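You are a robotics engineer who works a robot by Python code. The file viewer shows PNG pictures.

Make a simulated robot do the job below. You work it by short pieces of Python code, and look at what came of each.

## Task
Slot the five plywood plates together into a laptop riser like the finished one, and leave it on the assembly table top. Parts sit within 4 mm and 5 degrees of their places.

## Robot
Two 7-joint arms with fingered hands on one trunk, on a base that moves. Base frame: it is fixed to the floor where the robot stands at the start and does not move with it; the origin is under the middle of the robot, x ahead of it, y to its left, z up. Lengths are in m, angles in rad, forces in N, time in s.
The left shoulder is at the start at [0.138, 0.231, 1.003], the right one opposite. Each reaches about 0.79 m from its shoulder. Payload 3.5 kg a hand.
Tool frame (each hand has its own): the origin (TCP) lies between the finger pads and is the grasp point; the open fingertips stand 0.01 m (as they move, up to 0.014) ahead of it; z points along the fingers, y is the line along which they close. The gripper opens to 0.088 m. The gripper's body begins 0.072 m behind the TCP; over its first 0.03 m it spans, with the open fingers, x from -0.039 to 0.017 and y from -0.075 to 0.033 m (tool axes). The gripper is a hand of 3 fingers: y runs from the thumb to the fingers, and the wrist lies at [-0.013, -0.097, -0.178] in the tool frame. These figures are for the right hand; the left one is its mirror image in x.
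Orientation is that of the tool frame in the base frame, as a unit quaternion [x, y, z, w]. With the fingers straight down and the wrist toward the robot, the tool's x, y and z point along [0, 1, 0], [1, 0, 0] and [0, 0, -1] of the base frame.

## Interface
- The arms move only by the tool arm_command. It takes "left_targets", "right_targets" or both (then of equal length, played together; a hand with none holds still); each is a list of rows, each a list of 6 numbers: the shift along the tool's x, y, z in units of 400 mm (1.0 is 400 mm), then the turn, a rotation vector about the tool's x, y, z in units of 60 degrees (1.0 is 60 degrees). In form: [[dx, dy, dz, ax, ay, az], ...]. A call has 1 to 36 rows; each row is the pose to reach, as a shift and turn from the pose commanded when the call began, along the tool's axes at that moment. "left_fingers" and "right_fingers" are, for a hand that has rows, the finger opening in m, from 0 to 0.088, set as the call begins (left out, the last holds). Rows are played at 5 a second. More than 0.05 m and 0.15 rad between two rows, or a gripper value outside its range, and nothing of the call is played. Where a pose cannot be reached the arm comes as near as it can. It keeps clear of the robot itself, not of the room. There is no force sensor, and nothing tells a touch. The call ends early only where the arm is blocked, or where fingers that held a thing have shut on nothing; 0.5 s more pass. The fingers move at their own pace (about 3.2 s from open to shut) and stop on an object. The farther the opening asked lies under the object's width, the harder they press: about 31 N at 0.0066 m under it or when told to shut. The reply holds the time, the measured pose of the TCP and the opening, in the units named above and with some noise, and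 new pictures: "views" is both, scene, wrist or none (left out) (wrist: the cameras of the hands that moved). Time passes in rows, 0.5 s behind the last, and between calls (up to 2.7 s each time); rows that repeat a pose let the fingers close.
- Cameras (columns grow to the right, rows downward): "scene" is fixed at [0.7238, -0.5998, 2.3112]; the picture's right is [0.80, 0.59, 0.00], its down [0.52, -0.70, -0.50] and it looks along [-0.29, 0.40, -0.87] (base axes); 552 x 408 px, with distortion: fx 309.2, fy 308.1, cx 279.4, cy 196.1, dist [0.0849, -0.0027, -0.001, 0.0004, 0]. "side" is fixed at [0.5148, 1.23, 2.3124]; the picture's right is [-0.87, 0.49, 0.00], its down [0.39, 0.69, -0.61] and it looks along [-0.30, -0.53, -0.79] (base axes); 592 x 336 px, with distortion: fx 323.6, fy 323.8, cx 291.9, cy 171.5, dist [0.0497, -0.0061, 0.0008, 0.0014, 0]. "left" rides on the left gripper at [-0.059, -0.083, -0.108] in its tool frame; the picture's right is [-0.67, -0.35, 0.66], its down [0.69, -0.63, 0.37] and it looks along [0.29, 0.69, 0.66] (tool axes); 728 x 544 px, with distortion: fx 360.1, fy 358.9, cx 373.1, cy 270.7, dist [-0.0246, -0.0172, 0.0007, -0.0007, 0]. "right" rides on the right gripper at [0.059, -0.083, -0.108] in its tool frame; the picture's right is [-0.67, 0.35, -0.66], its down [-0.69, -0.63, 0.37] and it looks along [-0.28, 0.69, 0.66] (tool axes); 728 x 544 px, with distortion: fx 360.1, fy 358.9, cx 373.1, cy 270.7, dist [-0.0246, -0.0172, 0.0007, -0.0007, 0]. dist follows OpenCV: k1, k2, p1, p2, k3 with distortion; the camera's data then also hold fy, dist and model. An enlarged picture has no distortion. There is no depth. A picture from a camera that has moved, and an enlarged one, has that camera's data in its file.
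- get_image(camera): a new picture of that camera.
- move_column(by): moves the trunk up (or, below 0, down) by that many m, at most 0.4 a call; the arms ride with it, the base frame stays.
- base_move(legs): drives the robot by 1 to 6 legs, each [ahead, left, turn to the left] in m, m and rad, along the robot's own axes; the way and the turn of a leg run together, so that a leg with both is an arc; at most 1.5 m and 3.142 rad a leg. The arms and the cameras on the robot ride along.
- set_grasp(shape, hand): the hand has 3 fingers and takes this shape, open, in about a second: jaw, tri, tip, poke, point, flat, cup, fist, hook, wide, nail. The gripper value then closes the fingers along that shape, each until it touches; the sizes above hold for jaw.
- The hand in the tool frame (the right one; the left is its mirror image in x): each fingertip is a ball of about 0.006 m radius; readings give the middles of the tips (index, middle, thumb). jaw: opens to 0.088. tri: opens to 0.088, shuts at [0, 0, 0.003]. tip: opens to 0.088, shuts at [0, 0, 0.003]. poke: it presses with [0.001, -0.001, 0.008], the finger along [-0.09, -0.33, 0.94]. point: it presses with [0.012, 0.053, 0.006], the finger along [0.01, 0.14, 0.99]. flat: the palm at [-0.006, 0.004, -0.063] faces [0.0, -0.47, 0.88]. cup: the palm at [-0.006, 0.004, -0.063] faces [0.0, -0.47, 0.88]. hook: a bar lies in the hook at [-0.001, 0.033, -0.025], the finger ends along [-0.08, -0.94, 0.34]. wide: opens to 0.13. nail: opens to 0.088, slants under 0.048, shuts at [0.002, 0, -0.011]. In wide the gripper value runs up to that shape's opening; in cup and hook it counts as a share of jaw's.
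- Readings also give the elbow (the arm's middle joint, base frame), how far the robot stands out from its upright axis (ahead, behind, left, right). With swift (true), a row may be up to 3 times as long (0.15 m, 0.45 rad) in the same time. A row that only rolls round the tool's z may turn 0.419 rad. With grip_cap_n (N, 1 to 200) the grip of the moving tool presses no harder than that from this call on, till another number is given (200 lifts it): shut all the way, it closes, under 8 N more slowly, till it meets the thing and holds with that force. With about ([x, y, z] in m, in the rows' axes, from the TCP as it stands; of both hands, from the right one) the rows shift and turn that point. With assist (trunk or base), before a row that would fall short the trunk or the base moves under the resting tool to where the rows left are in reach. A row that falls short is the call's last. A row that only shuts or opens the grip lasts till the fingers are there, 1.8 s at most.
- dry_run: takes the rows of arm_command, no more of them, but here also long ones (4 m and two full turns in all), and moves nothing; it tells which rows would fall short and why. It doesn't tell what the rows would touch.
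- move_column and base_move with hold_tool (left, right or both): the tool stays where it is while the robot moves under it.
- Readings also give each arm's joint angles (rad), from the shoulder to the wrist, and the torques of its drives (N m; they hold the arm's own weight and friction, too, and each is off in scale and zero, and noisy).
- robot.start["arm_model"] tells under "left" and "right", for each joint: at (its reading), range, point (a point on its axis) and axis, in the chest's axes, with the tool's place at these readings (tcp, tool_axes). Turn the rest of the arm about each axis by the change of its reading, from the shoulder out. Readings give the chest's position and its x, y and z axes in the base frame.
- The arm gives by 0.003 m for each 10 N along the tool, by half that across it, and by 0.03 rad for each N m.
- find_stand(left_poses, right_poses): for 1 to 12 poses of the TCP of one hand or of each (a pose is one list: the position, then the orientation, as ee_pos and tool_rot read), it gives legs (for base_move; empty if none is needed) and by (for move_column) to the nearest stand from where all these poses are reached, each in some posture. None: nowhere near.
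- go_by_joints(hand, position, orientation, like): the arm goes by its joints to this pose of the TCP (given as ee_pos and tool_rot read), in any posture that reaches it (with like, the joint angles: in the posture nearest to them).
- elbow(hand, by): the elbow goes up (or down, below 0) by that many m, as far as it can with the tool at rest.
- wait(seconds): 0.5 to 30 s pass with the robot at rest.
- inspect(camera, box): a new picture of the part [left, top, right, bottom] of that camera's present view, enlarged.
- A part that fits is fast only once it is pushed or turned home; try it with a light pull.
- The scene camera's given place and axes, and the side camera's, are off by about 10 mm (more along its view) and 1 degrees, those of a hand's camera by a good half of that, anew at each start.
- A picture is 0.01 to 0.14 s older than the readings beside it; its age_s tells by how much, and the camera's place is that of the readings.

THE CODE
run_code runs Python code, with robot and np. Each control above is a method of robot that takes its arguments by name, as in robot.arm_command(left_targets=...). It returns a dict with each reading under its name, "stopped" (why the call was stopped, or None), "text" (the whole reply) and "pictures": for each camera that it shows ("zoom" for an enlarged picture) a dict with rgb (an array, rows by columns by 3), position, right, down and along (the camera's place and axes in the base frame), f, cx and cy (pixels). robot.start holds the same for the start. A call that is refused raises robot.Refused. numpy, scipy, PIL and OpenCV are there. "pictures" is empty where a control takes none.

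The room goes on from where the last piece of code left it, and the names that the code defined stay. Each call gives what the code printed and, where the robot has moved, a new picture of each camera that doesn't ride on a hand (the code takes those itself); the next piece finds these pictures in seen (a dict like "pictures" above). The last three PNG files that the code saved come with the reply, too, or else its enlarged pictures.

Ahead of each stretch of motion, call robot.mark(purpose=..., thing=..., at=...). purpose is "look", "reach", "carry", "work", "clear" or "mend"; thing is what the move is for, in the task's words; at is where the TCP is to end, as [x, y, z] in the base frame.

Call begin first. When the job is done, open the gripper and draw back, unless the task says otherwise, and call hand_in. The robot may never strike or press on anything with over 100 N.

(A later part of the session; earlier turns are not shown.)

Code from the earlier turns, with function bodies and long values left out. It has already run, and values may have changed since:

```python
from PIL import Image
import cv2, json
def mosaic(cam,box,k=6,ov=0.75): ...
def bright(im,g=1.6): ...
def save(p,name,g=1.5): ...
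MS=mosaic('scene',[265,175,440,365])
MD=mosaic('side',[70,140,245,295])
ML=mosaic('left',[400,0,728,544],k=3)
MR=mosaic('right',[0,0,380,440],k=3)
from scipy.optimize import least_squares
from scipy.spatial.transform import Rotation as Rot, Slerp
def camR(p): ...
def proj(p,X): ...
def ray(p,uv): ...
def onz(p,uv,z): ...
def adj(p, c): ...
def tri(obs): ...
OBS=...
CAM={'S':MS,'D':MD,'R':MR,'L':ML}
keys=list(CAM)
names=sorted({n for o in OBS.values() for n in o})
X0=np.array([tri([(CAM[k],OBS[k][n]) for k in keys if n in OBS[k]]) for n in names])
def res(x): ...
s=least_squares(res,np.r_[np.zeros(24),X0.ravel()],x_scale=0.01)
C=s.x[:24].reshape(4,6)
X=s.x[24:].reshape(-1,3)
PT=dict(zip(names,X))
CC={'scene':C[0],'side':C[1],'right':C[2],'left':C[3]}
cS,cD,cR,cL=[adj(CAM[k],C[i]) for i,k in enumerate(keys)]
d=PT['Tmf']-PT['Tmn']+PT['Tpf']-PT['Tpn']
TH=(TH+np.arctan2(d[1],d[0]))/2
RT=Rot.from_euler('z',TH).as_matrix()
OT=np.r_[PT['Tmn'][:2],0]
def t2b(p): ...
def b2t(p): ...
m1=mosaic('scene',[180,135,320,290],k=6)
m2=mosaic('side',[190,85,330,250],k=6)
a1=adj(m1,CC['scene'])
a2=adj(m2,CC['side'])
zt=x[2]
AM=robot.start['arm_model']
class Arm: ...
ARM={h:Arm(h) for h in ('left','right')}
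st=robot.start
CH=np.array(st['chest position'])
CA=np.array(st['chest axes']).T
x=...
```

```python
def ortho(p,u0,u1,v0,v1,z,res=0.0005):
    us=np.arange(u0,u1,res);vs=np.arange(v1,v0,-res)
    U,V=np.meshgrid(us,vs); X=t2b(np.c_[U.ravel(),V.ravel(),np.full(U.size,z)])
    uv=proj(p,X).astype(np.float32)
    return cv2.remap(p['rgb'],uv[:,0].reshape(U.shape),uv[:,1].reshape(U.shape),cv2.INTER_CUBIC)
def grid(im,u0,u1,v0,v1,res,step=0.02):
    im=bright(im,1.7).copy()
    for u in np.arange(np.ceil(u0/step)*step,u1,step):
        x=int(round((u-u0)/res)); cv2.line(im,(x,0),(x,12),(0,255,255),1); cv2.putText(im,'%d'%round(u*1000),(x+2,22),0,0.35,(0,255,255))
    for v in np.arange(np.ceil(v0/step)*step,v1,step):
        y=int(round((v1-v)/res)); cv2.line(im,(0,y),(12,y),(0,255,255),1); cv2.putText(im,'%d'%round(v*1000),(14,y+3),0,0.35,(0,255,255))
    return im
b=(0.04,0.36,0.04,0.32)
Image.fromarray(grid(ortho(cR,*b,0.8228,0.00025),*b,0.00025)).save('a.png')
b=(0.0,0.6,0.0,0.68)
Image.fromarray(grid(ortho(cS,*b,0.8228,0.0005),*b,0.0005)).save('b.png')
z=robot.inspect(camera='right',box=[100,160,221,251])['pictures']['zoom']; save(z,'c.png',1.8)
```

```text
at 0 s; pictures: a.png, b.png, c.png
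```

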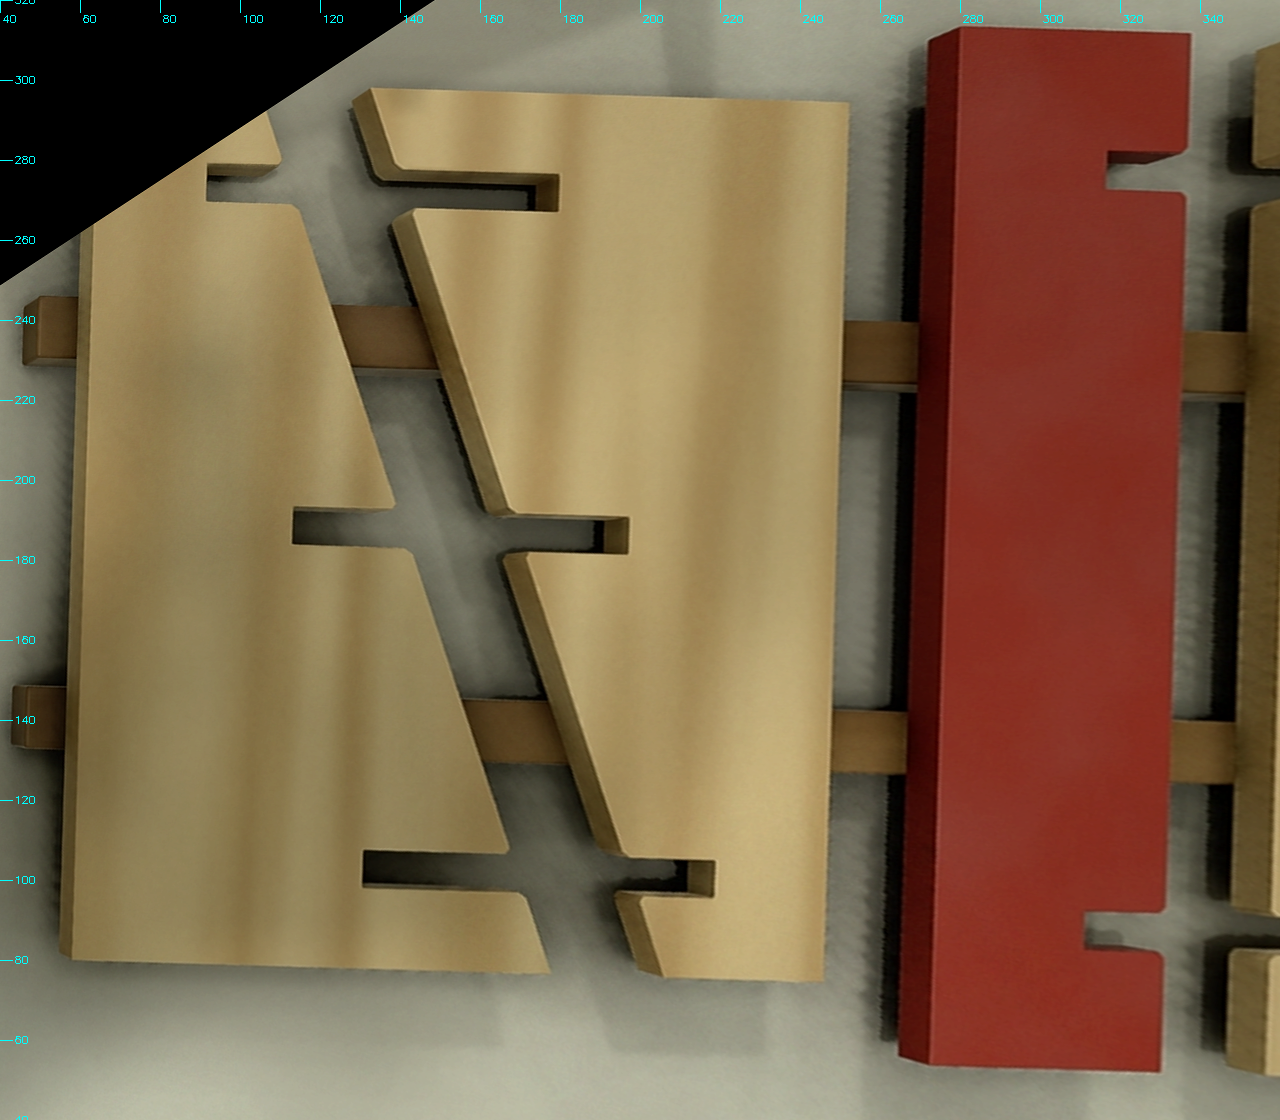

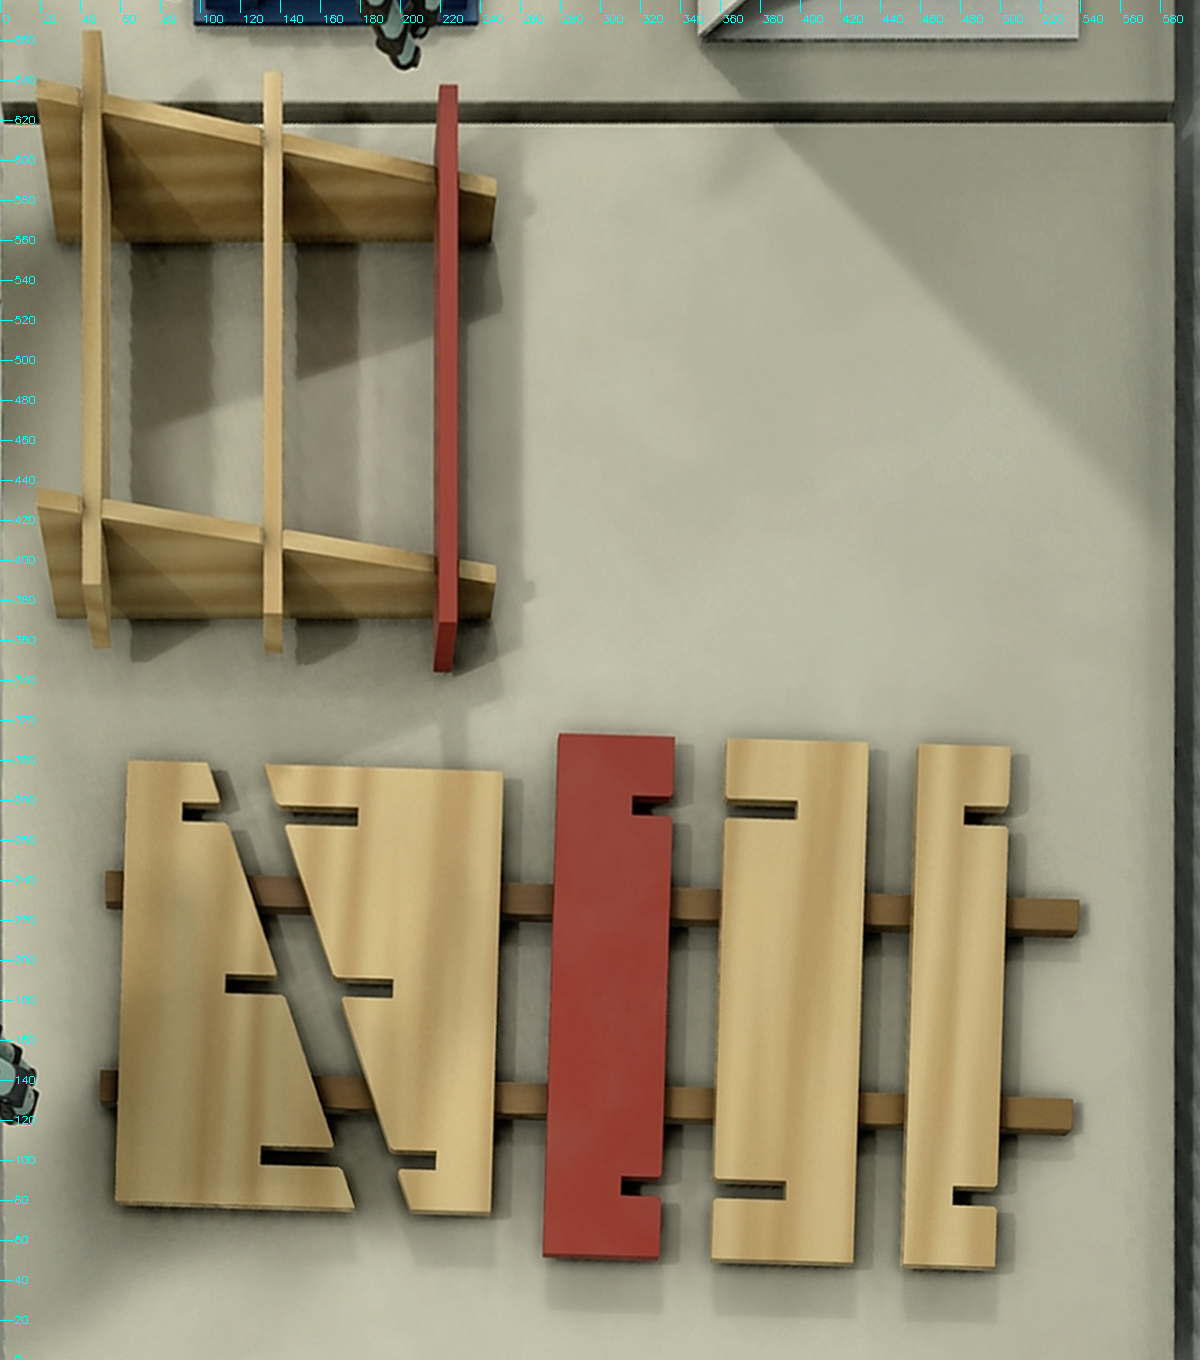

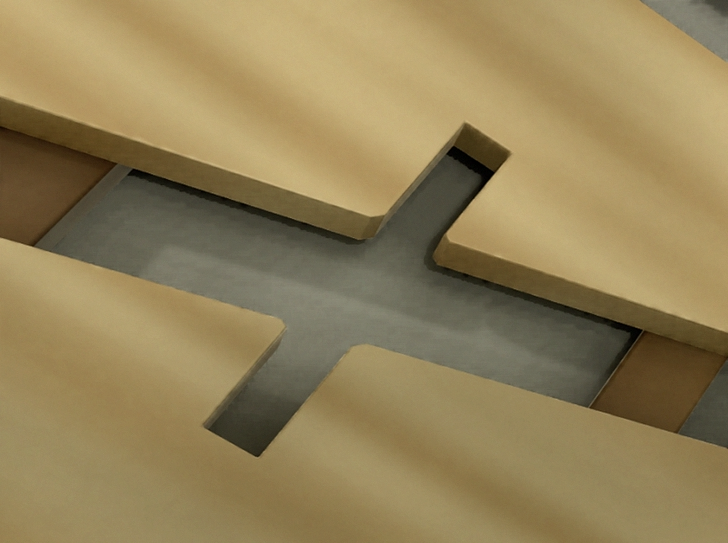

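```python
G=dict(t=.009,sw=.0094,ch=.001,SL=.22,h0=.039,h1=.119,x0=-.0855,x1=0.,x2=.0855,b0=.027,b1=.0515,b2=.072,CL=.26,cs=.095,Rh=.058,Rd=.020,Wh=.0695,Wd=.036,Nh=.0455,Nd=.022)
def poly(kind,G):
    w=G['sw']/2;c=G['ch']
    if kind in 'ABS':
        L=G['SL']/2; h=lambda x:G['h0']+(G['h1']-G['h0'])*(x+L)/(2*L)
        P=[(-L,0),(L,0),(L,G['h1'])]
        for i in (2,1,0):
            x=G['x%d'%i];b=G['b%d'%i]
            P+=[(x+w+c,h(x+w+c)),(x+w,h(x+w)-c),(x+w,b),(x-w,b),(x-w,h(x-w)-c),(x-w-c,h(x-w-c))]
        P+=[(-L,G['h0'])]
    else:
        L=G['CL']/2;h=G[kind+'h'];d=G[kind+'d'];P=[(-L,0)]
        for x in (-G['cs'],G['cs']): P+=[(x-w-c,0),(x-w,c),(x-w,d),(x+w,d),(x+w,c),(x+w+c,0)]
        P+=[(L,0),(L,h),(-L,h)]
    return np.array(P)
def verts(kind,G):
    P=poly(kind,G);t=G['t']/2;n=len(P)
    return np.r_[np.c_[P[:,0],np.full(n,-t),P[:,1]],np.c_[P[:,0],np.full(n,t),P[:,1]]]
def edges(kind):
    n=len(poly(kind,G)); return [(i,(i+1)%n) for i in range(n)]+[(n+i,n+(i+1)%n) for i in range(n)]+[(i,n+i) for i in range(n)]
def inpoly(P,q):
    x,y=q[:,0][:,None],q[:,1][:,None];a=P;b=np.roll(P,-1,0)
    c=((a[:,1]>y)!=(b[:,1]>y))&(x<(b[:,0]-a[:,0])*(y-a[:,1])/(b[:,1]-a[:,1]+1e-15)+a[:,0])
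    return c.sum(1)%2==1
def T_(R,p):
    T=np.eye(4);T[:3,:3]=R;T[:3,3]=p;return T
def ap(T,X): return np.asarray(X)@T[:3,:3].T+T[:3,3]
inv=np.linalg.inv
def dT(d): return T_(Rot.from_rotvec(d[3:6]).as_matrix(),d[:3])
def logT(T): return np.r_[T[:3,3],Rot.from_matrix(T[:3,:3]).as_rotvec()]
TT=T_(RT,OT)
def occluded(X,o,objs):
    occ=np.zeros(len(X),bool)
    for kind,T in objs:
        Ti=inv(T);x=ap(Ti,X);d=ap(Ti,o)-x;d/=np.linalg.norm(d,axis=1)[:,None];P=poly(kind,G);t=G['t']/2-2e-5
        dy=np.where(np.abs(d[:,1])<1e-3,1e-3,d[:,1])
        s0=(-t-x[:,1])/dy;s1=(t-x[:,1])/dy;a=np.maximum(np.minimum(s0,s1),2e-4);b=np.maximum(s0,s1)
        for f in np.linspace(0,1,7):
            q=x+d*(a+(b-a)*f)[:,None]; occ|=(b>a)&inpoly(P,q[:,[0,2]])
    return occ
def samples(p,kind,T,objs,step=0.003):
    V=verts(kind,G);S=[]
    for i,j in edges(kind):
        l=np.linalg.norm(V[i]-V[j])
        if l<0.004: continue
        n=len(V)//2
        if j==i+n and min(np.linalg.norm(V[i]-V[(i+1)%n]),np.linalg.norm(V[i]-V[(i-1)%n]))<0.004: continue
        m=max(3,int(l/step))
        S+=[(i,j,f) for f in np.linspace(0.0018/l,1-0.0018/l,m)]
    S=np.array(S);I=S[:,0].astype(int);J=S[:,1].astype(int);F=S[:,2:3]
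    X=ap(T,V[I]*(1-F)+V[J]*F)
    ok=~occluded(X,p['position'],objs)&((X-p['position'])@p['along']>0.03)
    uv=proj(p,X);H,W=p['rgb'].shape[:2];ok&=(uv[:,0]>8)&(uv[:,0]<W-8)&(uv[:,1]>8)&(uv[:,1]<H-8)
    if p.get('mask') is not None:
        u=np.clip(uv.astype(int),0,[W-1,H-1]); ok&=~p['mask'][u[:,1],u[:,0]]
    return I[ok],J[ok],F[ok]
def match(p,kind,T,objs,r,thr=2.0,step=0.003):
    I,J,F=samples(p,kind,T,objs,step);V=verts(kind,G)
    if len(I)==0: return None
    uv=proj(p,ap(T,V[I]*(1-F)+V[J]*F));uv2=proj(p,ap(T,V[I]*(1-F-.001)+V[J]*(F+.001)))
    t=uv2-uv;t/=np.linalg.norm(t,axis=1)[:,None];n=np.c_[-t[:,1],t[:,0]]
    if 'fl' not in p: p['fl']=cv2.GaussianBlur(p['rgb'].astype(np.float32),(0,0),0.7)
    ss=np.arange(-r-1,r+1.01,0.5);prof=0
    for k in (-1.5,0,1.5):
        Q=(uv[:,None]+n[:,None]*ss[None,:,None]+k*t[:,None]).astype(np.float32)
        prof=prof+cv2.remap(p['fl'],Q[...,0],Q[...,1],cv2.INTER_CUBIC)/3
    g=np.linalg.norm(prof[:,2:]-prof[:,:-2],axis=2);s2=ss[1:-1]
    pk=np.zeros_like(g,bool);pk[:,1:-1]=(g[:,1:-1]>=g[:,:-2])&(g[:,1:-1]>g[:,2:])
    sc=np.where(pk,g*np.exp(-0.5*(s2/(0.6*r))**2),0);k=np.clip(sc.argmax(1),1,len(s2)-2);a=np.arange(len(k))
    g0,g1,g2=g[a,k-1],g[a,k],g[a,k+1];off=s2[k]+0.25*(g0-g2)/(g0-2*g1+g2-1e-9)
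    ok=(sc[a,k]>0)&(g1>thr)
    return dict(I=I[ok],J=J[ok],F=F[ok],n=n[ok],uv=(uv+n*off[:,None])[ok],w=np.clip(g1[ok]/10,0.2,1))
def mres(p,V,T,m):
    uv=proj(p,ap(T,V[m['I']]*(1-m['F'])+V[m['J']]*m['F'])); return ((uv-m['uv'])*m['n']).sum(1)*m['w']
def draw(p,objs,name,g=1.7,crop=None,scale=1):
    im=bright(p['rgb'],g).copy()
    if scale!=1: im=cv2.resize(im,None,fx=scale,fy=scale,interpolation=cv2.INTER_CUBIC)
    for kind,T in objs:
        I,J,F=samples(p,kind,T,objs,0.002);V=verts(kind,G)
        if len(I)==0: continue
        for u in (proj(p,ap(T,V[I]*(1-F)+V[J]*F))+.5)*scale-.5: cv2.circle(im,(int(u[0]*16),int(u[1]*16)),12,(0,255,255),-1,cv2.LINE_AA,4)
    if crop is not None: l,t,r,b=[int(c*scale) for c in crop]; im=im[max(t,0):b,max(l,0):r]
    if name: Image.fromarray(im).save(name)
    return im
def flat(a,b,up):  # a: -x bottom corner, b: +x bottom corner
    x=b-a;x[2]=0;x/=np.linalg.norm(x);z=np.cross([0,0,1],x);z*=np.sign(z@(up-a));o=(a+b)/2;o[2]=0.8228-.0045
    return T_(np.c_[x,np.cross(z,x),z],o)
PL={'A':flat(PT['Alb'],PT['Ahb'],PT['Aht']),'B':flat(PT['Blb'],PT['Bhb'],PT['Bht']),'R':flat(PT['Rmf'],PT['Rpf'],PT['Rpn']),'W':flat(PT['Wpn'],PT['Wmn'],PT['Wpf']),'N':flat(PT['Nmf'],PT['Npf'],PT['Npn'])}
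Rz=lambda a:Rot.from_euler('z',a,degrees=True).as_matrix(); Rx=lambda a:Rot.from_euler('x',a,degrees=True).as_matrix(); Ry=lambda a:Rot.from_euler('y',a,degrees=True).as_matrix()
def riser(T,G,dz=(0,0,0)):
    o=[('A',T@T_(np.eye(3),[0,-G['cs'],0])),('B',T@T_(np.eye(3),[0,G['cs'],0]))]
    for i,k in enumerate('RNW'): o.append((k,T@T_(Rz(90),[G['x%d'%i],0,G['b%d'%i]-G[k+'d']+dz[i]])))
    return o
TF=TT@T_(Rz(180),[0.138,0.479,0.802])
gk=[k for k in G if k!='ch']
for k in keys: CAM[k]['fl']=cv2.GaussianBlur(CAM[k]['rgb'].astype(np.float32),(0,0),0.7)
def unpack(x):
    Cc=x[:24].reshape(4,6);g=dict(G0);g.update({k:G0[k]+x[24+i] for i,k in enumerate(gk)});o=24+len(gk);objs=[]
    for i,k in enumerate(PL0):
        d=x[o+1+3*i:o+4+3*i];T=PL0[k].copy();T[:3,:3]=Rz(np.degrees(d[2]))@T[:3,:3];T[:3,3]+=[d[0],d[1],x[o]];objs.append((k,T))
    d=x[o+16:];Tf=TF@T_(Rz(np.degrees(d[3])),d[:3]);objs+=riser(Tf,g,d[4:7])
    return Cc,g,objs,Tf
G0=dict(G);PL0=dict(PL);x=np.r_[C.ravel(),np.zeros(len(gk)+16+7)]
for r in (5,3,2,1.5):
    Cc,G,objs,Tf=unpack(x);M=[]
    for i,k in enumerate(keys):
        p=adj(CAM[k],Cc[i])
        for j,(kind,T) in enumerate(objs):
            m=match(p,kind,T,objs,r*(1 if k in 'SD' else 2))
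            if m: M.append((i,j,m))
    def f(x):
        Cc,g,objs,_=unpack(x);ps=[adj(CAM[k],Cc[i]) for i,k in enumerate(keys)];Vs=[verts(k,g) for k,_ in objs]
        return np.concatenate([mres(ps[i],Vs[j],objs[j][1],m) for i,j,m in M]+[0.3*Cc[i]/np.array([.006,.006,.012,.01,.01,.01])/(1 if i<2 else .55) for i in range(4)])
    s=least_squares(f,x,loss='soft_l1',f_scale=0.4,x_scale=0.001,max_nfev=25);x=s.x;print(r,len(s.fun),np.median(np.abs(s.fun)))
Cc,G,objs0,Tf=unpack(x);print(Cc,{k:round(v*1000,2) for k,v in G.items()},x[-3:],logT(inv(TT)@Tf))
for k,T in objs0: print(k,b2t(T[:3,3]),(RT.T@T[:3,0]))
draw(adj(MS,Cc[0]),objs0,'a.png');draw(adj(ML,Cc[3]),objs0,'b.png')
```

```text
5 10316 0.14852050734635752
3 10323 0.12711498519953413
2 10300 0.12003491549969139
1.5 10234 0.11659479947197082
[[ 0.0102 -0.0028  0.0001  0.004  -0.006  -0.0119]
 [-0.0086 -0.0043 -0.01    0.0033 -0.0118 -0.0068]
 [-0.0017  0.004   0.0005 -0.0041 -0.0055  0.0001]
 [-0.0008  0.0002 -0.0011  0.0043  0.0018 -0.0006]] {'t': np.float64(8.75), 'sw': np.float64(9.52), 'ch': 1.0, 'SL': np.float64(219.26), 'h0': np.float64(39.76), 'h1': np.float64(119.44), 'x0': np.float64(-84.82), 'x1': np.float64(0.0), 'x2': np.float64(84.82), 'b0': np.float64(27.75), 'b1': np.float64(51.73), 'b2': np.float64(71.71), 'CL': np.float64(259.08), 'cs': np.float64(94.79), 'Rh': np.float64(57.63), 'Rd': np.float64(20.14), 'Wh': np.float64(70.59), 'Wd': np.float64(36.11), 'Nh': np.float64(45.73), 'Nd': np.float64(22.14)} [ 0.0003  0.0002 -0.    ] [0.1388 0.4756 0.803  0.     0.     3.1399]
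A [0.0626 0.1874 0.8193] [-0.0307 -0.9995  0.    ]
B [0.2499 0.1816 0.8193] [0.0309 0.9995 0.    ]
R [0.3345 0.179  0.8193] [0.0309 0.9995 0.    ]
W [0.3608 0.1782 0.8193] [-0.0307 -0.9995  0.    ]
N [0.5021 0.1738 0.8193] [0.0306 0.9995 0.    ]
A [0.139  0.5704 0.803 ] [-1.      0.0017  0.    ]
B [0.1387 0.3808 0.803 ] [-1.      0.0017  0.    ]
R [0.2237 0.4755 0.8109] [-0.0017 -1.      0.    ]
N [0.1388 0.4756 0.8328] [-0.0017 -1.      0.    ]
W [0.054  0.4757 0.8386] [-0.0017 -1.      0.    ]
at 0 s; pictures: a.png, b.png
```

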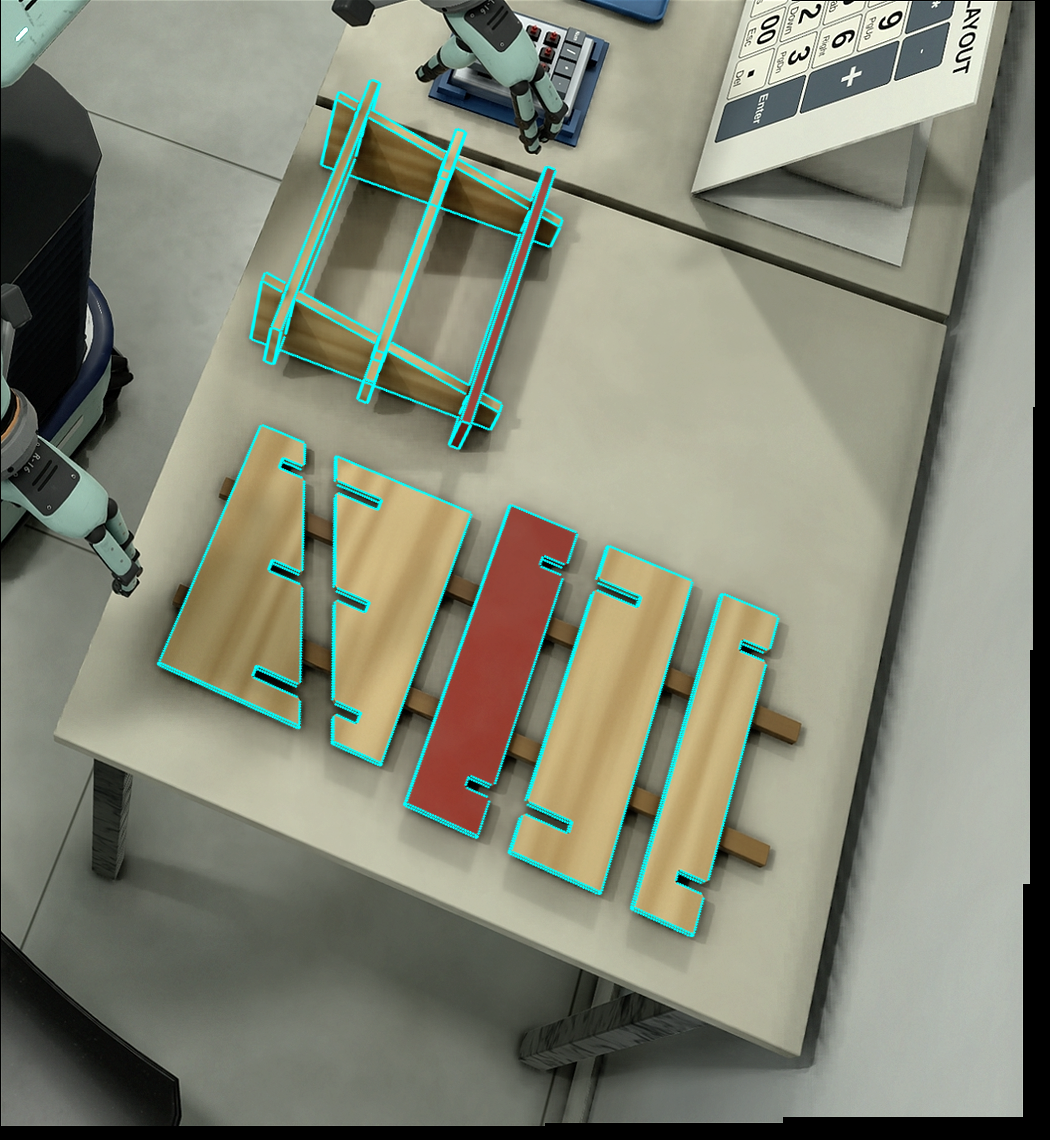

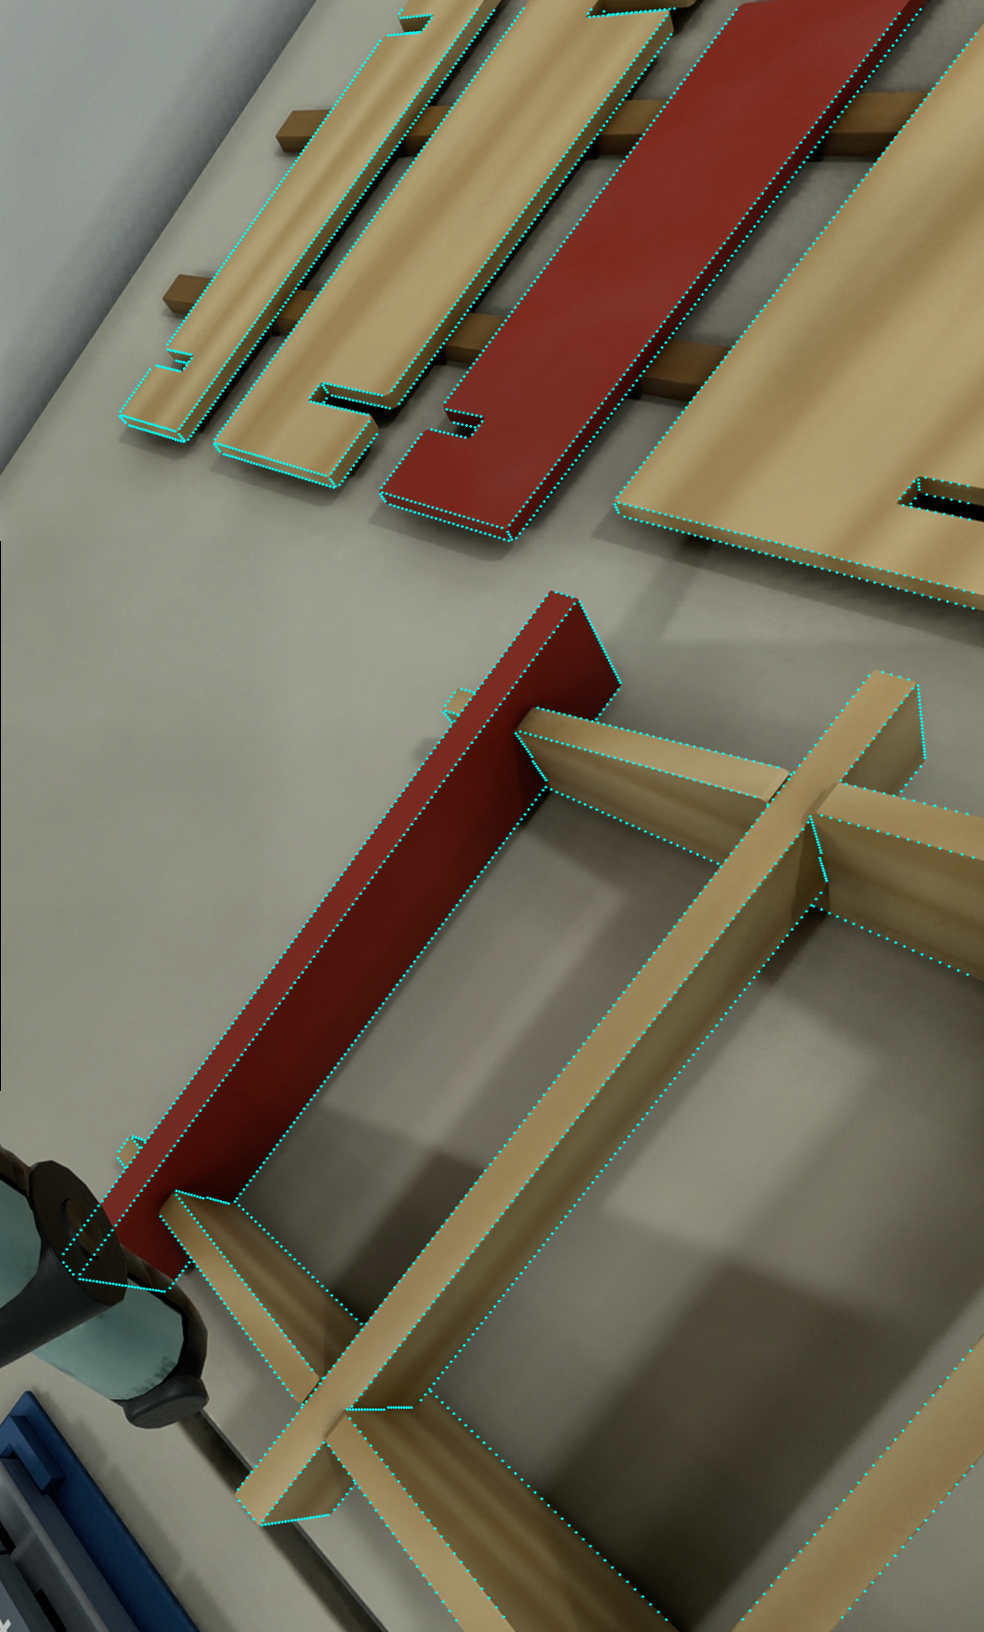

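```python
G=dict(t=.009,sw=.0093,ch=.001,SL=.22,h0=.040,h1=.120,x0=-.085,x1=0.,x2=.085,b0=.028,b1=.052,b2=.072,CL=.26,cs=.095,Rh=.058,Rd=.0202,Wh=.071,Wd=.0362,Nh=.046,Nd=.0222)
CC={'scene':Cc[0],'side':Cc[1],'right':Cc[2],'left':Cc[3]}
PL=dict(objs0[:5]); TF=Tf
DOWN=np.array([[0,1,0],[1,0,0],[0,0,-1.]]).T
def pose7(T): return list(map(float,np.r_[T[:3,3],Rot.from_matrix(T[:3,:3]).as_quat()]))
def TB(u,v,z,R): return TT@T_(R,[u,v,z])
picks={k:TB(u,0.18,0.821,DOWN) for k,u in zip('ABRWN',(.1,.21,.305,.396,.479))}
places={'A':TB(.5,.48,.865,DOWN),'B':TB(.31,.48,.865,DOWN),'R':TB(.405,.375,.85,Rz(-90)@DOWN),'N':TB(.405,.46,.86,Rz(-90)@DOWN),'W':TB(.405,.545,.885,Rz(-90)@DOWN),'Wup':TB(.405,.545,.99,Rz(-90)@DOWN)}
r=robot.find_stand(left_poses=[pose7(T) for T in places.values()]); print(r['text'])
r=robot.find_stand(right_poses=[pose7(T) for T in picks.values()]); print(r['text'])
def Tof(r,h): return T_(Rot.from_quat(r[h+'_tool_rot']).as_matrix(),r[h+'_ee_pos'])
def rows_of(T0,Ts):
    return [list(map(float,logT(inv(T0)@T)/np.r_[[.4]*3,[np.pi/3]*3])) for T in Ts]
T0=Tof(st,'right')
G1=np.array([[-1,0,0],[0,0,1],[0,1,0.]]).T; G2=np.array([[1,0,0],[0,0,-1],[0,1,0.]]).T
for R in (G1,G2):
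    for p in ([.45,0,1.05],[.5,-.05,1.0]):
        r=robot.dry_run(right_targets=rows_of(T0,[T_(DOWN,[.4,-.12,.9]),T_(DOWN,[.4,-.12,.82]),T_(DOWN,[.4,-.12,.9]),T_(R,p)])); print(r['text'])
print(r.keys())
r=robot.dry_run(right_targets=rows_of(T0,[T_(DOWN,[x,-.12,.82]) for x in (.7,.75,.78,.8,.82,.85)])); print(r['text'])
```

```text
legs: [[0.225, -0.075, 0.0]]
by: 0.0
legs: [[0.075, 0.15, 0.0], [0.0, 0.0, 0.524]]
by: 0.0
right hand would fall short: row 1, 2, 3, 4 (row 1: joint 4, 5 at its end (1 is at the shoulder); short by 0.067 m and 0.0 rad; another posture of the arm reaches the last pose; with assist the robot looks for a place from which the rows are in reach)
right fingertips at the last pose, as now bent (base frame): [[0.443, 0.003, 1.1], [0.457, 0.004, 1.101], [0.448, 0.002, 1.001]]
right hand would fall short: row 1, 2, 3, 4 (row 1: joint 4, 5 at its end (1 is at the shoulder); short by 0.067 m and 0.0 rad; another posture of the arm reaches the last pose; with assist the robot looks for a place from which the rows are in reach)
right fingertips at the last pose, as now bent (base frame): [[0.493, -0.047, 1.05], [0.507, -0.046, 1.051], [0.498, -0.048, 0.951]]
right hand would fall short: row 1, 2, 3, 4 (row 1: joint 4, 5 at its end (1 is at the shoulder); short by 0.067 m and 0.0 rad; another posture of the arm reaches the last pose; with assist the robot looks for a place from which the rows are in reach)
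right fingertips at the last pose, as now bent (base frame): [[0.453, 0.003, 1.002], [0.439, 0.004, 1.001], [0.448, 0.002, 1.101]]
right hand would fall short: row 1, 2, 3, 4 (row 1: joint 4, 5 at its end (1 is at the shoulder); short by 0.067 m and 0.0 rad; another posture of the arm reaches the last pose; with assist the robot looks for a place from which the rows are in reach)
right fingertips at the last pose, as now bent (base frame): [[0.503, -0.047, 0.952], [0.489, -0.046, 0.951], [0.498, -0.048, 1.051]]
dict_keys(['stopped', 'text', 'right hand would fall short', 'right fingertips at the last pose, as now bent (base frame)', 'pictures'])
right hand would fall short: row 6 (row 6: joint 7 at its end (1 is at the shoulder); short by 0.033 m and 0.0 rad; no clear posture reaches the last pose from here; it does with the base 0.1 m ahead and 0.0 to the left; with assist the robot looks for a place from which the rows are in reach)
right fingertips at the last pose, as now bent (base frame): [[0.897, -0.115, 0.819], [0.898, -0.129, 0.818], [0.798, -0.12, 0.82]]
at 0 s; pictures: scene, side
```

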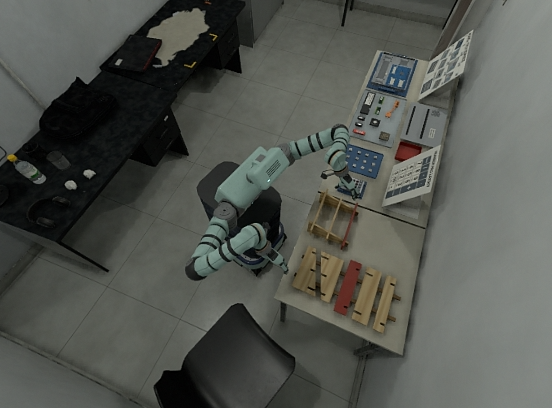

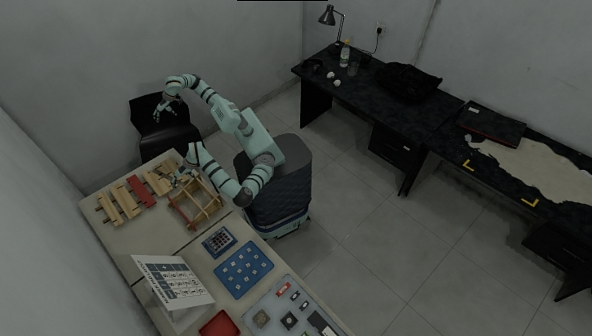

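```python
for h,d in (('left',[0,.0065,.0035]),('right',[0,.007,.0033])):
    ARM[h].tcp=np.array(AM[h]['tcp'])+ARM[h].R@np.array(d)
u_,_,vt_=np.linalg.svd(CA); TCH0=T_(u_@vt_,CH+[.0018,.0011,0])
def chest(u,v,hd): return T_(Rz(hd),t2b([u,v,0]))@TCH0
rng=np.random.default_rng(0)
def swivel(h,q,Tc):
    P=ap(Tc,ARM[h].fk(q)[2]);s,e,w=P[1],P[3],P[5];a=(w-s)/np.linalg.norm(w-s);d=e-s-a*((e-s)@a)
    dn=np.array([0,0,-1.])+a*a[2];dn/=np.linalg.norm(dn);out=np.cross(a,dn)*(1 if h=='left' else -1)
    return np.degrees(np.arctan2(d@out,d@dn)),e
def sols(h,T,Tc,n=150):
    L=inv(Tc)@T;A=ARM[h];o=[]
    for i in range(n):
        q,e=A.ik(L[:3,3],L[:3,:3],rng.uniform(A.rng[:,0],A.rng[:,1]),it=50)
        if e<1e-3: o.append((swivel(h,q,Tc)[0],q))
    return o
def show(h,T,Tc,name):
    o=sols(h,T,Tc);print(name)
    for sg in (1,-1):
        b=sorted([x for x in o if np.sign(x[1][5])==sg],key=lambda x:x[0])
        if not b: continue
        for tg in (45,75,105,135):
            s,q=min(b,key=lambda x:abs(x[0]-tg))
            if abs(s-tg)<15: print('  ',sg,int(s),np.round(q,2))
Tc=chest(-.275,.33,10)
show('right',picks['A'],TCH0,'A from start')
for k in 'BWN': show('right',picks[k],Tc,k)
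show('right',TB(.27,.30,1.0,G1),Tc,'G1');show('right',TB(.27,.30,1.0,G2),Tc,'G2')
show('left',TB(.3,.30,1.02,Rz(-90)@DOWN),Tc,'take')
for k in 'ABRW': show('left',places[k],Tc,'place'+k)
```

```text
A from start
   1 35 [ 1.02  0.58 -0.19  2.1   2.84  2.4   2.74]
   1 74 [ 1.29  1.1  -0.71  2.12 -2.72  1.74 -2.75]
   1 108 [-1.13  2.5   1.5   1.97 -2.28  1.1  -2.31]
   1 140 [ 2.65  1.07 -2.48  2.12 -2.25  0.6  -1.7 ]
   -1 47 [ 1.06  0.75 -0.32  2.1   1.52 -2.2   1.43]
   -1 73 [ 1.27  1.09 -0.69  2.12  1.5  -1.77  1.46]
   -1 108 [-1.13  2.5   1.5   1.97  1.45 -1.1   1.42]
   -1 135 [ 2.58  1.13 -2.38  2.12  1.25 -0.68  1.69]
B
   1 48 [ 1.11  0.65 -0.48  2.35  2.47  2.84  2.91]
   1 86 [ 1.58  1.1  -1.06  2.37 -2.84  1.96 -2.28]
   1 109 [ 2.08  1.18 -1.64  2.38 -2.58  1.53 -1.87]
   1 141 [ 2.7   0.95 -2.36  2.36 -2.41  0.95 -1.33]
   -1 48 [ 1.11  0.65 -0.48  2.35  1.89 -2.84  2.32]
   -1 73 [ 1.37  0.98 -0.82  2.36  1.65 -2.22  2.16]
   -1 110 [ 2.12  1.18 -1.68  2.38  1.45 -1.5   2.17]
   -1 139 [ 2.67  0.97 -2.33  2.36  1.26 -0.99  2.3 ]
W
   1 33 [ 1.29  0.39 -0.31  1.56  2.78  2.12  2.95]
   1 71 [ 1.55  0.78 -0.88  1.57 -2.83  1.72 -2.73]
   1 103 [ 1.94  0.93 -1.5   1.58 -2.36  1.29 -2.33]
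   1 145 [ 2.47  0.74 -2.35  1.57 -1.78  0.64 -1.96]
   -1 43 [ 1.34  0.51 -0.45  1.56  1.19 -2.03  1.34]
   -1 73 [ 1.56  0.79 -0.91  1.57  1.37 -1.7   1.47]
   -1 115 [ 2.12  0.91 -1.77  1.58  1.54 -1.1   1.54]
N
   1 74 [ 1.71  0.62 -0.99  1.05 -2.63  1.45 -2.84]
   1 103 [ 1.96  0.7  -1.53  1.06 -2.15  1.14 -2.6 ]
   -1 46 [ 1.55  0.44 -0.51  1.04  1.06 -1.67  1.03]
   -1 74 [ 1.71  0.62 -0.98  1.05  1.34 -1.45  1.13]
   -1 110 [ 2.02  0.7  -1.66  1.06  1.69 -1.07  1.16]
   -1 135 [ 2.22  0.63 -2.11  1.05  1.97 -0.8   1.07]
G1
   1 47 [ 1.1   0.59 -0.49  1.58 -0.39  0.95  1.22]
   1 79 [ 1.38  0.89 -1.03  1.6   0.31  1.07  0.64]
   1 102 [ 1.69  0.97 -1.5   1.6   0.62  1.33  0.31]
   1 133 [ 2.12  0.87 -2.16  1.6   0.82  1.82 -0.04]
   -1 54 [ 1.15  0.68 -0.6   1.58 -2.84 -0.95 -1.56]
   -1 76 [ 1.34  0.86 -0.96  1.59 -2.33 -1.04 -1.88]
   -1 106 [ 1.75  0.97 -1.59  1.6  -1.7  -1.38 -2.09]
   -1 136 [ 2.16  0.84 -2.23  1.59 -1.11 -1.89 -2.01]
G2
   1 47 [ 1.46  0.71 -0.37  1.7  -1.94  1.8  -1.01]
   1 74 [ 1.67  1.   -0.81  1.71 -1.43  1.36 -0.96]
   1 107 [ 2.21  1.16 -1.61  1.73 -0.72  0.97 -1.24]
   1 128 [ 2.56  1.08 -2.12  1.72 -0.2   0.89 -1.61]
   -1 43 [ 1.44  0.66 -0.32  1.7   2.32 -1.88 -2.98]
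   -1 73 [ 1.66  0.99 -0.8   1.71  2.47 -1.37  2.95]
   -1 102 [ 2.11  1.16 -1.48  1.73  2.84 -1.01  2.51]
   -1 133 [ 2.63  1.04 -2.24  1.72 -2.74 -0.9   1.9 ]
take
   1 51 [ 1.83  0.63 -0.5   1.32 -2.25  2.13  2.03]
   1 77 [ 2.01  0.83 -0.93  1.33 -1.71  1.74  2.17]
   1 96 [ 2.22  0.92 -1.32  1.34 -1.32  1.49  2.16]
   1 128 [ 2.61  0.89 -2.    1.33 -0.68  1.23  1.93]
   -1 51 [ 1.83  0.63 -0.5   1.32  2.36 -2.13  0.36]
   -1 71 [ 1.96  0.79 -0.82  1.33  2.46 -1.82  0.16]
   -1 101 [ 2.28  0.93 -1.43  1.34  2.74 -1.44 -0.18]
   -1 143 [ 2.76  0.8  -2.3   1.33 -2.84 -1.19 -0.74]
placeA
   1 74 [ 1.68  0.87 -0.91  1.17 -2.62  1.56 -2.88]
   1 129 [ 2.27  0.91 -2.09  1.18 -1.66  0.9  -2.52]
   -1 45 [ 1.5   0.65 -0.4   1.16  1.17 -1.84  1.09]
   -1 80 [ 1.73  0.9  -1.03  1.18  1.49 -1.5   1.19]
   -1 102 [ 1.97  0.97 -1.5   1.18  1.68 -1.23  1.18]
   -1 131 [ 2.28  0.9  -2.12  1.18  1.97 -0.88  1.08]
placeB
   1 47 [ 1.16  0.79 -0.28  2.11  2.75  2.63  2.95]
   1 76 [ 1.39  1.17 -0.7   2.12 -2.82  2.03 -2.62]
   1 103 [-1.13  2.45  1.64  1.97 -2.38  1.45 -2.23]
   1 140 [ 2.81  1.11 -2.54  2.12 -2.07  0.81 -1.7 ]
   -1 45 [ 1.15  0.75 -0.25  2.11  1.81 -2.7   2.  ]
   -1 71 [ 1.34  1.12 -0.62  2.12  1.68 -2.12  1.88]
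   -1 103 [-1.13  2.45  1.64  1.97  1.6  -1.45  1.74]
   -1 136 [ 2.75  1.16 -2.45  2.12  1.5  -0.9   1.85]
placeR
   1 46 [ 1.56  0.6  -0.46  1.   -2.33  1.96  1.59]
   1 77 [ 1.74  0.79 -1.01  1.01 -1.68  1.6   1.73]
   1 103 [ 1.96  0.86 -1.53  1.01 -1.15  1.35  1.69]
   1 136 [ 2.24  0.78 -2.18  1.01 -0.47  1.2   1.45]
   -1 47 [ 1.57  0.61 -0.47  1.    2.1  -1.95 -0.27]
   -1 74 [ 1.71  0.78 -0.95  1.01  2.37 -1.63 -0.44]
   -1 102 [ 1.95  0.86 -1.49  1.01  2.73 -1.36 -0.67]
   -1 142 [ 2.28  0.75 -2.28  1.   -2.84 -1.19 -1.1 ]
placeW
   1 47 [ 1.52  0.9  -0.37  0.93 -2.36  2.26  1.19]
   1 72 [ 1.65  1.05 -0.83  0.94 -1.81  1.96  1.33]
   1 104 [ 1.96  1.15 -1.56  0.95 -1.17  1.67  1.3 ]
   1 132 [ 2.24  1.07 -2.22  0.94 -0.63  1.54  1.13]
   -1 36 [ 1.49  0.81 -0.17  0.93  2.34 -2.43 -0.21]
   -1 74 [ 1.66  1.06 -0.87  0.94  2.63 -1.94 -0.55]
   -1 93 [ 1.84  1.14 -1.31  0.95  2.84 -1.75 -0.73]
   -1 135 [ 2.26  1.06 -2.27  0.94 -2.83 -1.53 -1.13]
at 0 s; pictures: none, as the robot has not moved
```

```python
mr=mosaic('right',[285,170,585,490],k=3); save(mr,'a.png',2.6)
im=bright(mr['rgb'],2.6).copy(); T0=Tof(st,'right')
for c,col in ((mr,(255,0,0)),(adj(mr,CC['right']),(0,255,255))):
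    for tip in st['right_fingertips']:
        X=ap(T0,tip);uv=proj(c,X)[0];cv2.circle(im,(int(uv[0]),int(uv[1])),int(0.006*c['f']/((X-c['position'])@c['along'])),col,1)
Image.fromarray(im).save('a.png')
cS=adj(MS,CC['scene']);cD=adj(MD,CC['side'])
ims=[]
for c,bx in ((cS,(390,0,600,190)),(cD,(590,120,800,310))):
    im=cv2.resize(bright(c['rgb'],2.2)[bx[1]:bx[3],bx[0]:bx[2]],None,fx=4,fy=4,interpolation=cv2.INTER_CUBIC)
    for tip in st['left_fingertips']:
        X=ap(Tof(st,'left'),tip);uv=(proj(c,X)[0]-bx[:2]+.5)*4;cv2.circle(im,(int(uv[0]),int(uv[1])),int(4*0.006*c['f']/((X-c['position'])@c['along'])),(0,255,255),1)
    ims.append(im)
Image.fromarray(np.hstack(ims)).save('b.png')
```

```text
at 0 s; pictures: a.png, b.png
```

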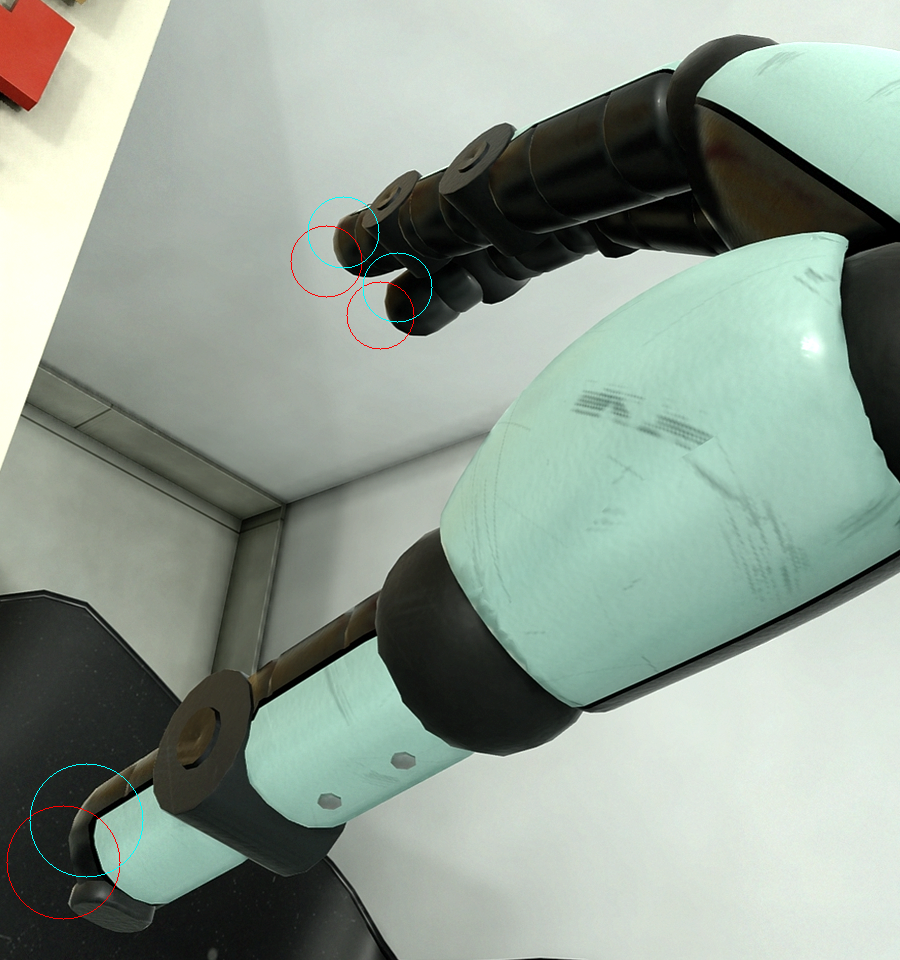

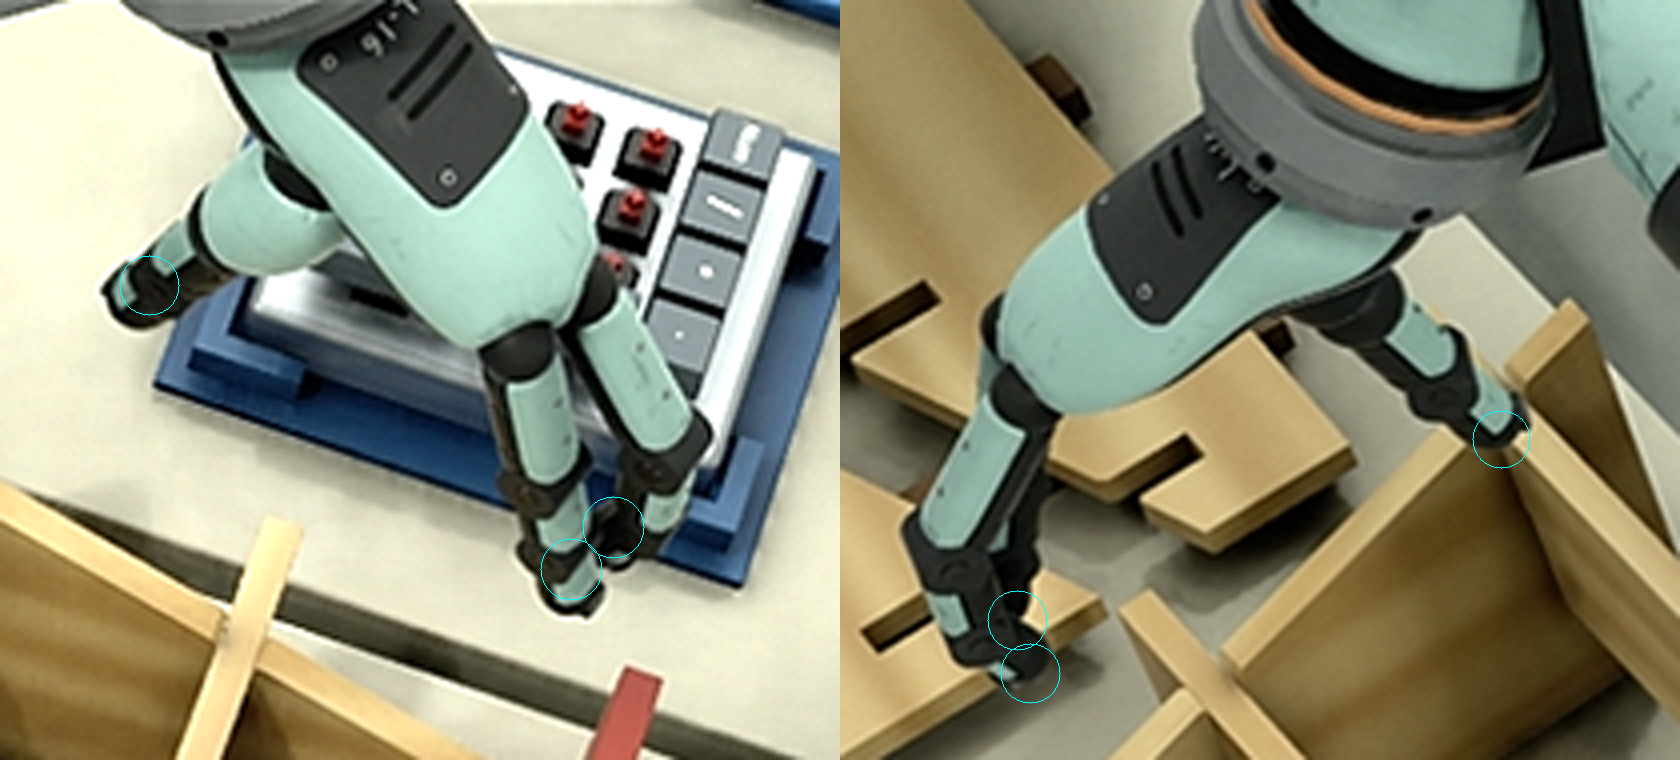

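```python
ml=mosaic('left',[250,170,530,490],k=3)
im=bright(ml['rgb'],3.2).copy(); T0=Tof(st,'left')
for c,col in ((ml,(255,0,0)),(adj(ml,CC['left']),(0,255,255))):
    for tip in st['left_fingertips']:
        X=ap(T0,tip);uv=proj(c,X)[0];cv2.circle(im,(int(uv[0]),int(uv[1])),int(0.006*c['f']/((X-c['position'])@c['along'])),col,1)
Image.fromarray(im).save('a.png')
md2=mosaic('side',[115,80,214,136],k=6)
ims=[]
for c,bx in ((adj(m1,CC['scene']),(500,680,710,870)),(adj(md2,CC['side']),(200,100,410,290))):
    im=cv2.resize(bright(c['rgb'],3)[bx[1]:bx[3],bx[0]:bx[2]],None,fx=4,fy=4,interpolation=cv2.INTER_CUBIC)
    for tip in st['right_fingertips']:
        X=ap(Tof(st,'right'),tip);uv=(proj(c,X)[0]-bx[:2]+.5)*4;cv2.circle(im,(int(uv[0]),int(uv[1])),int(4*0.006*c['f']/((X-c['position'])@c['along'])),(0,255,255),1)
    ims.append(im)
Image.fromarray(np.hstack(ims)).save('b.png')
```

```text
at 0 s; pictures: a.png, b.png
```

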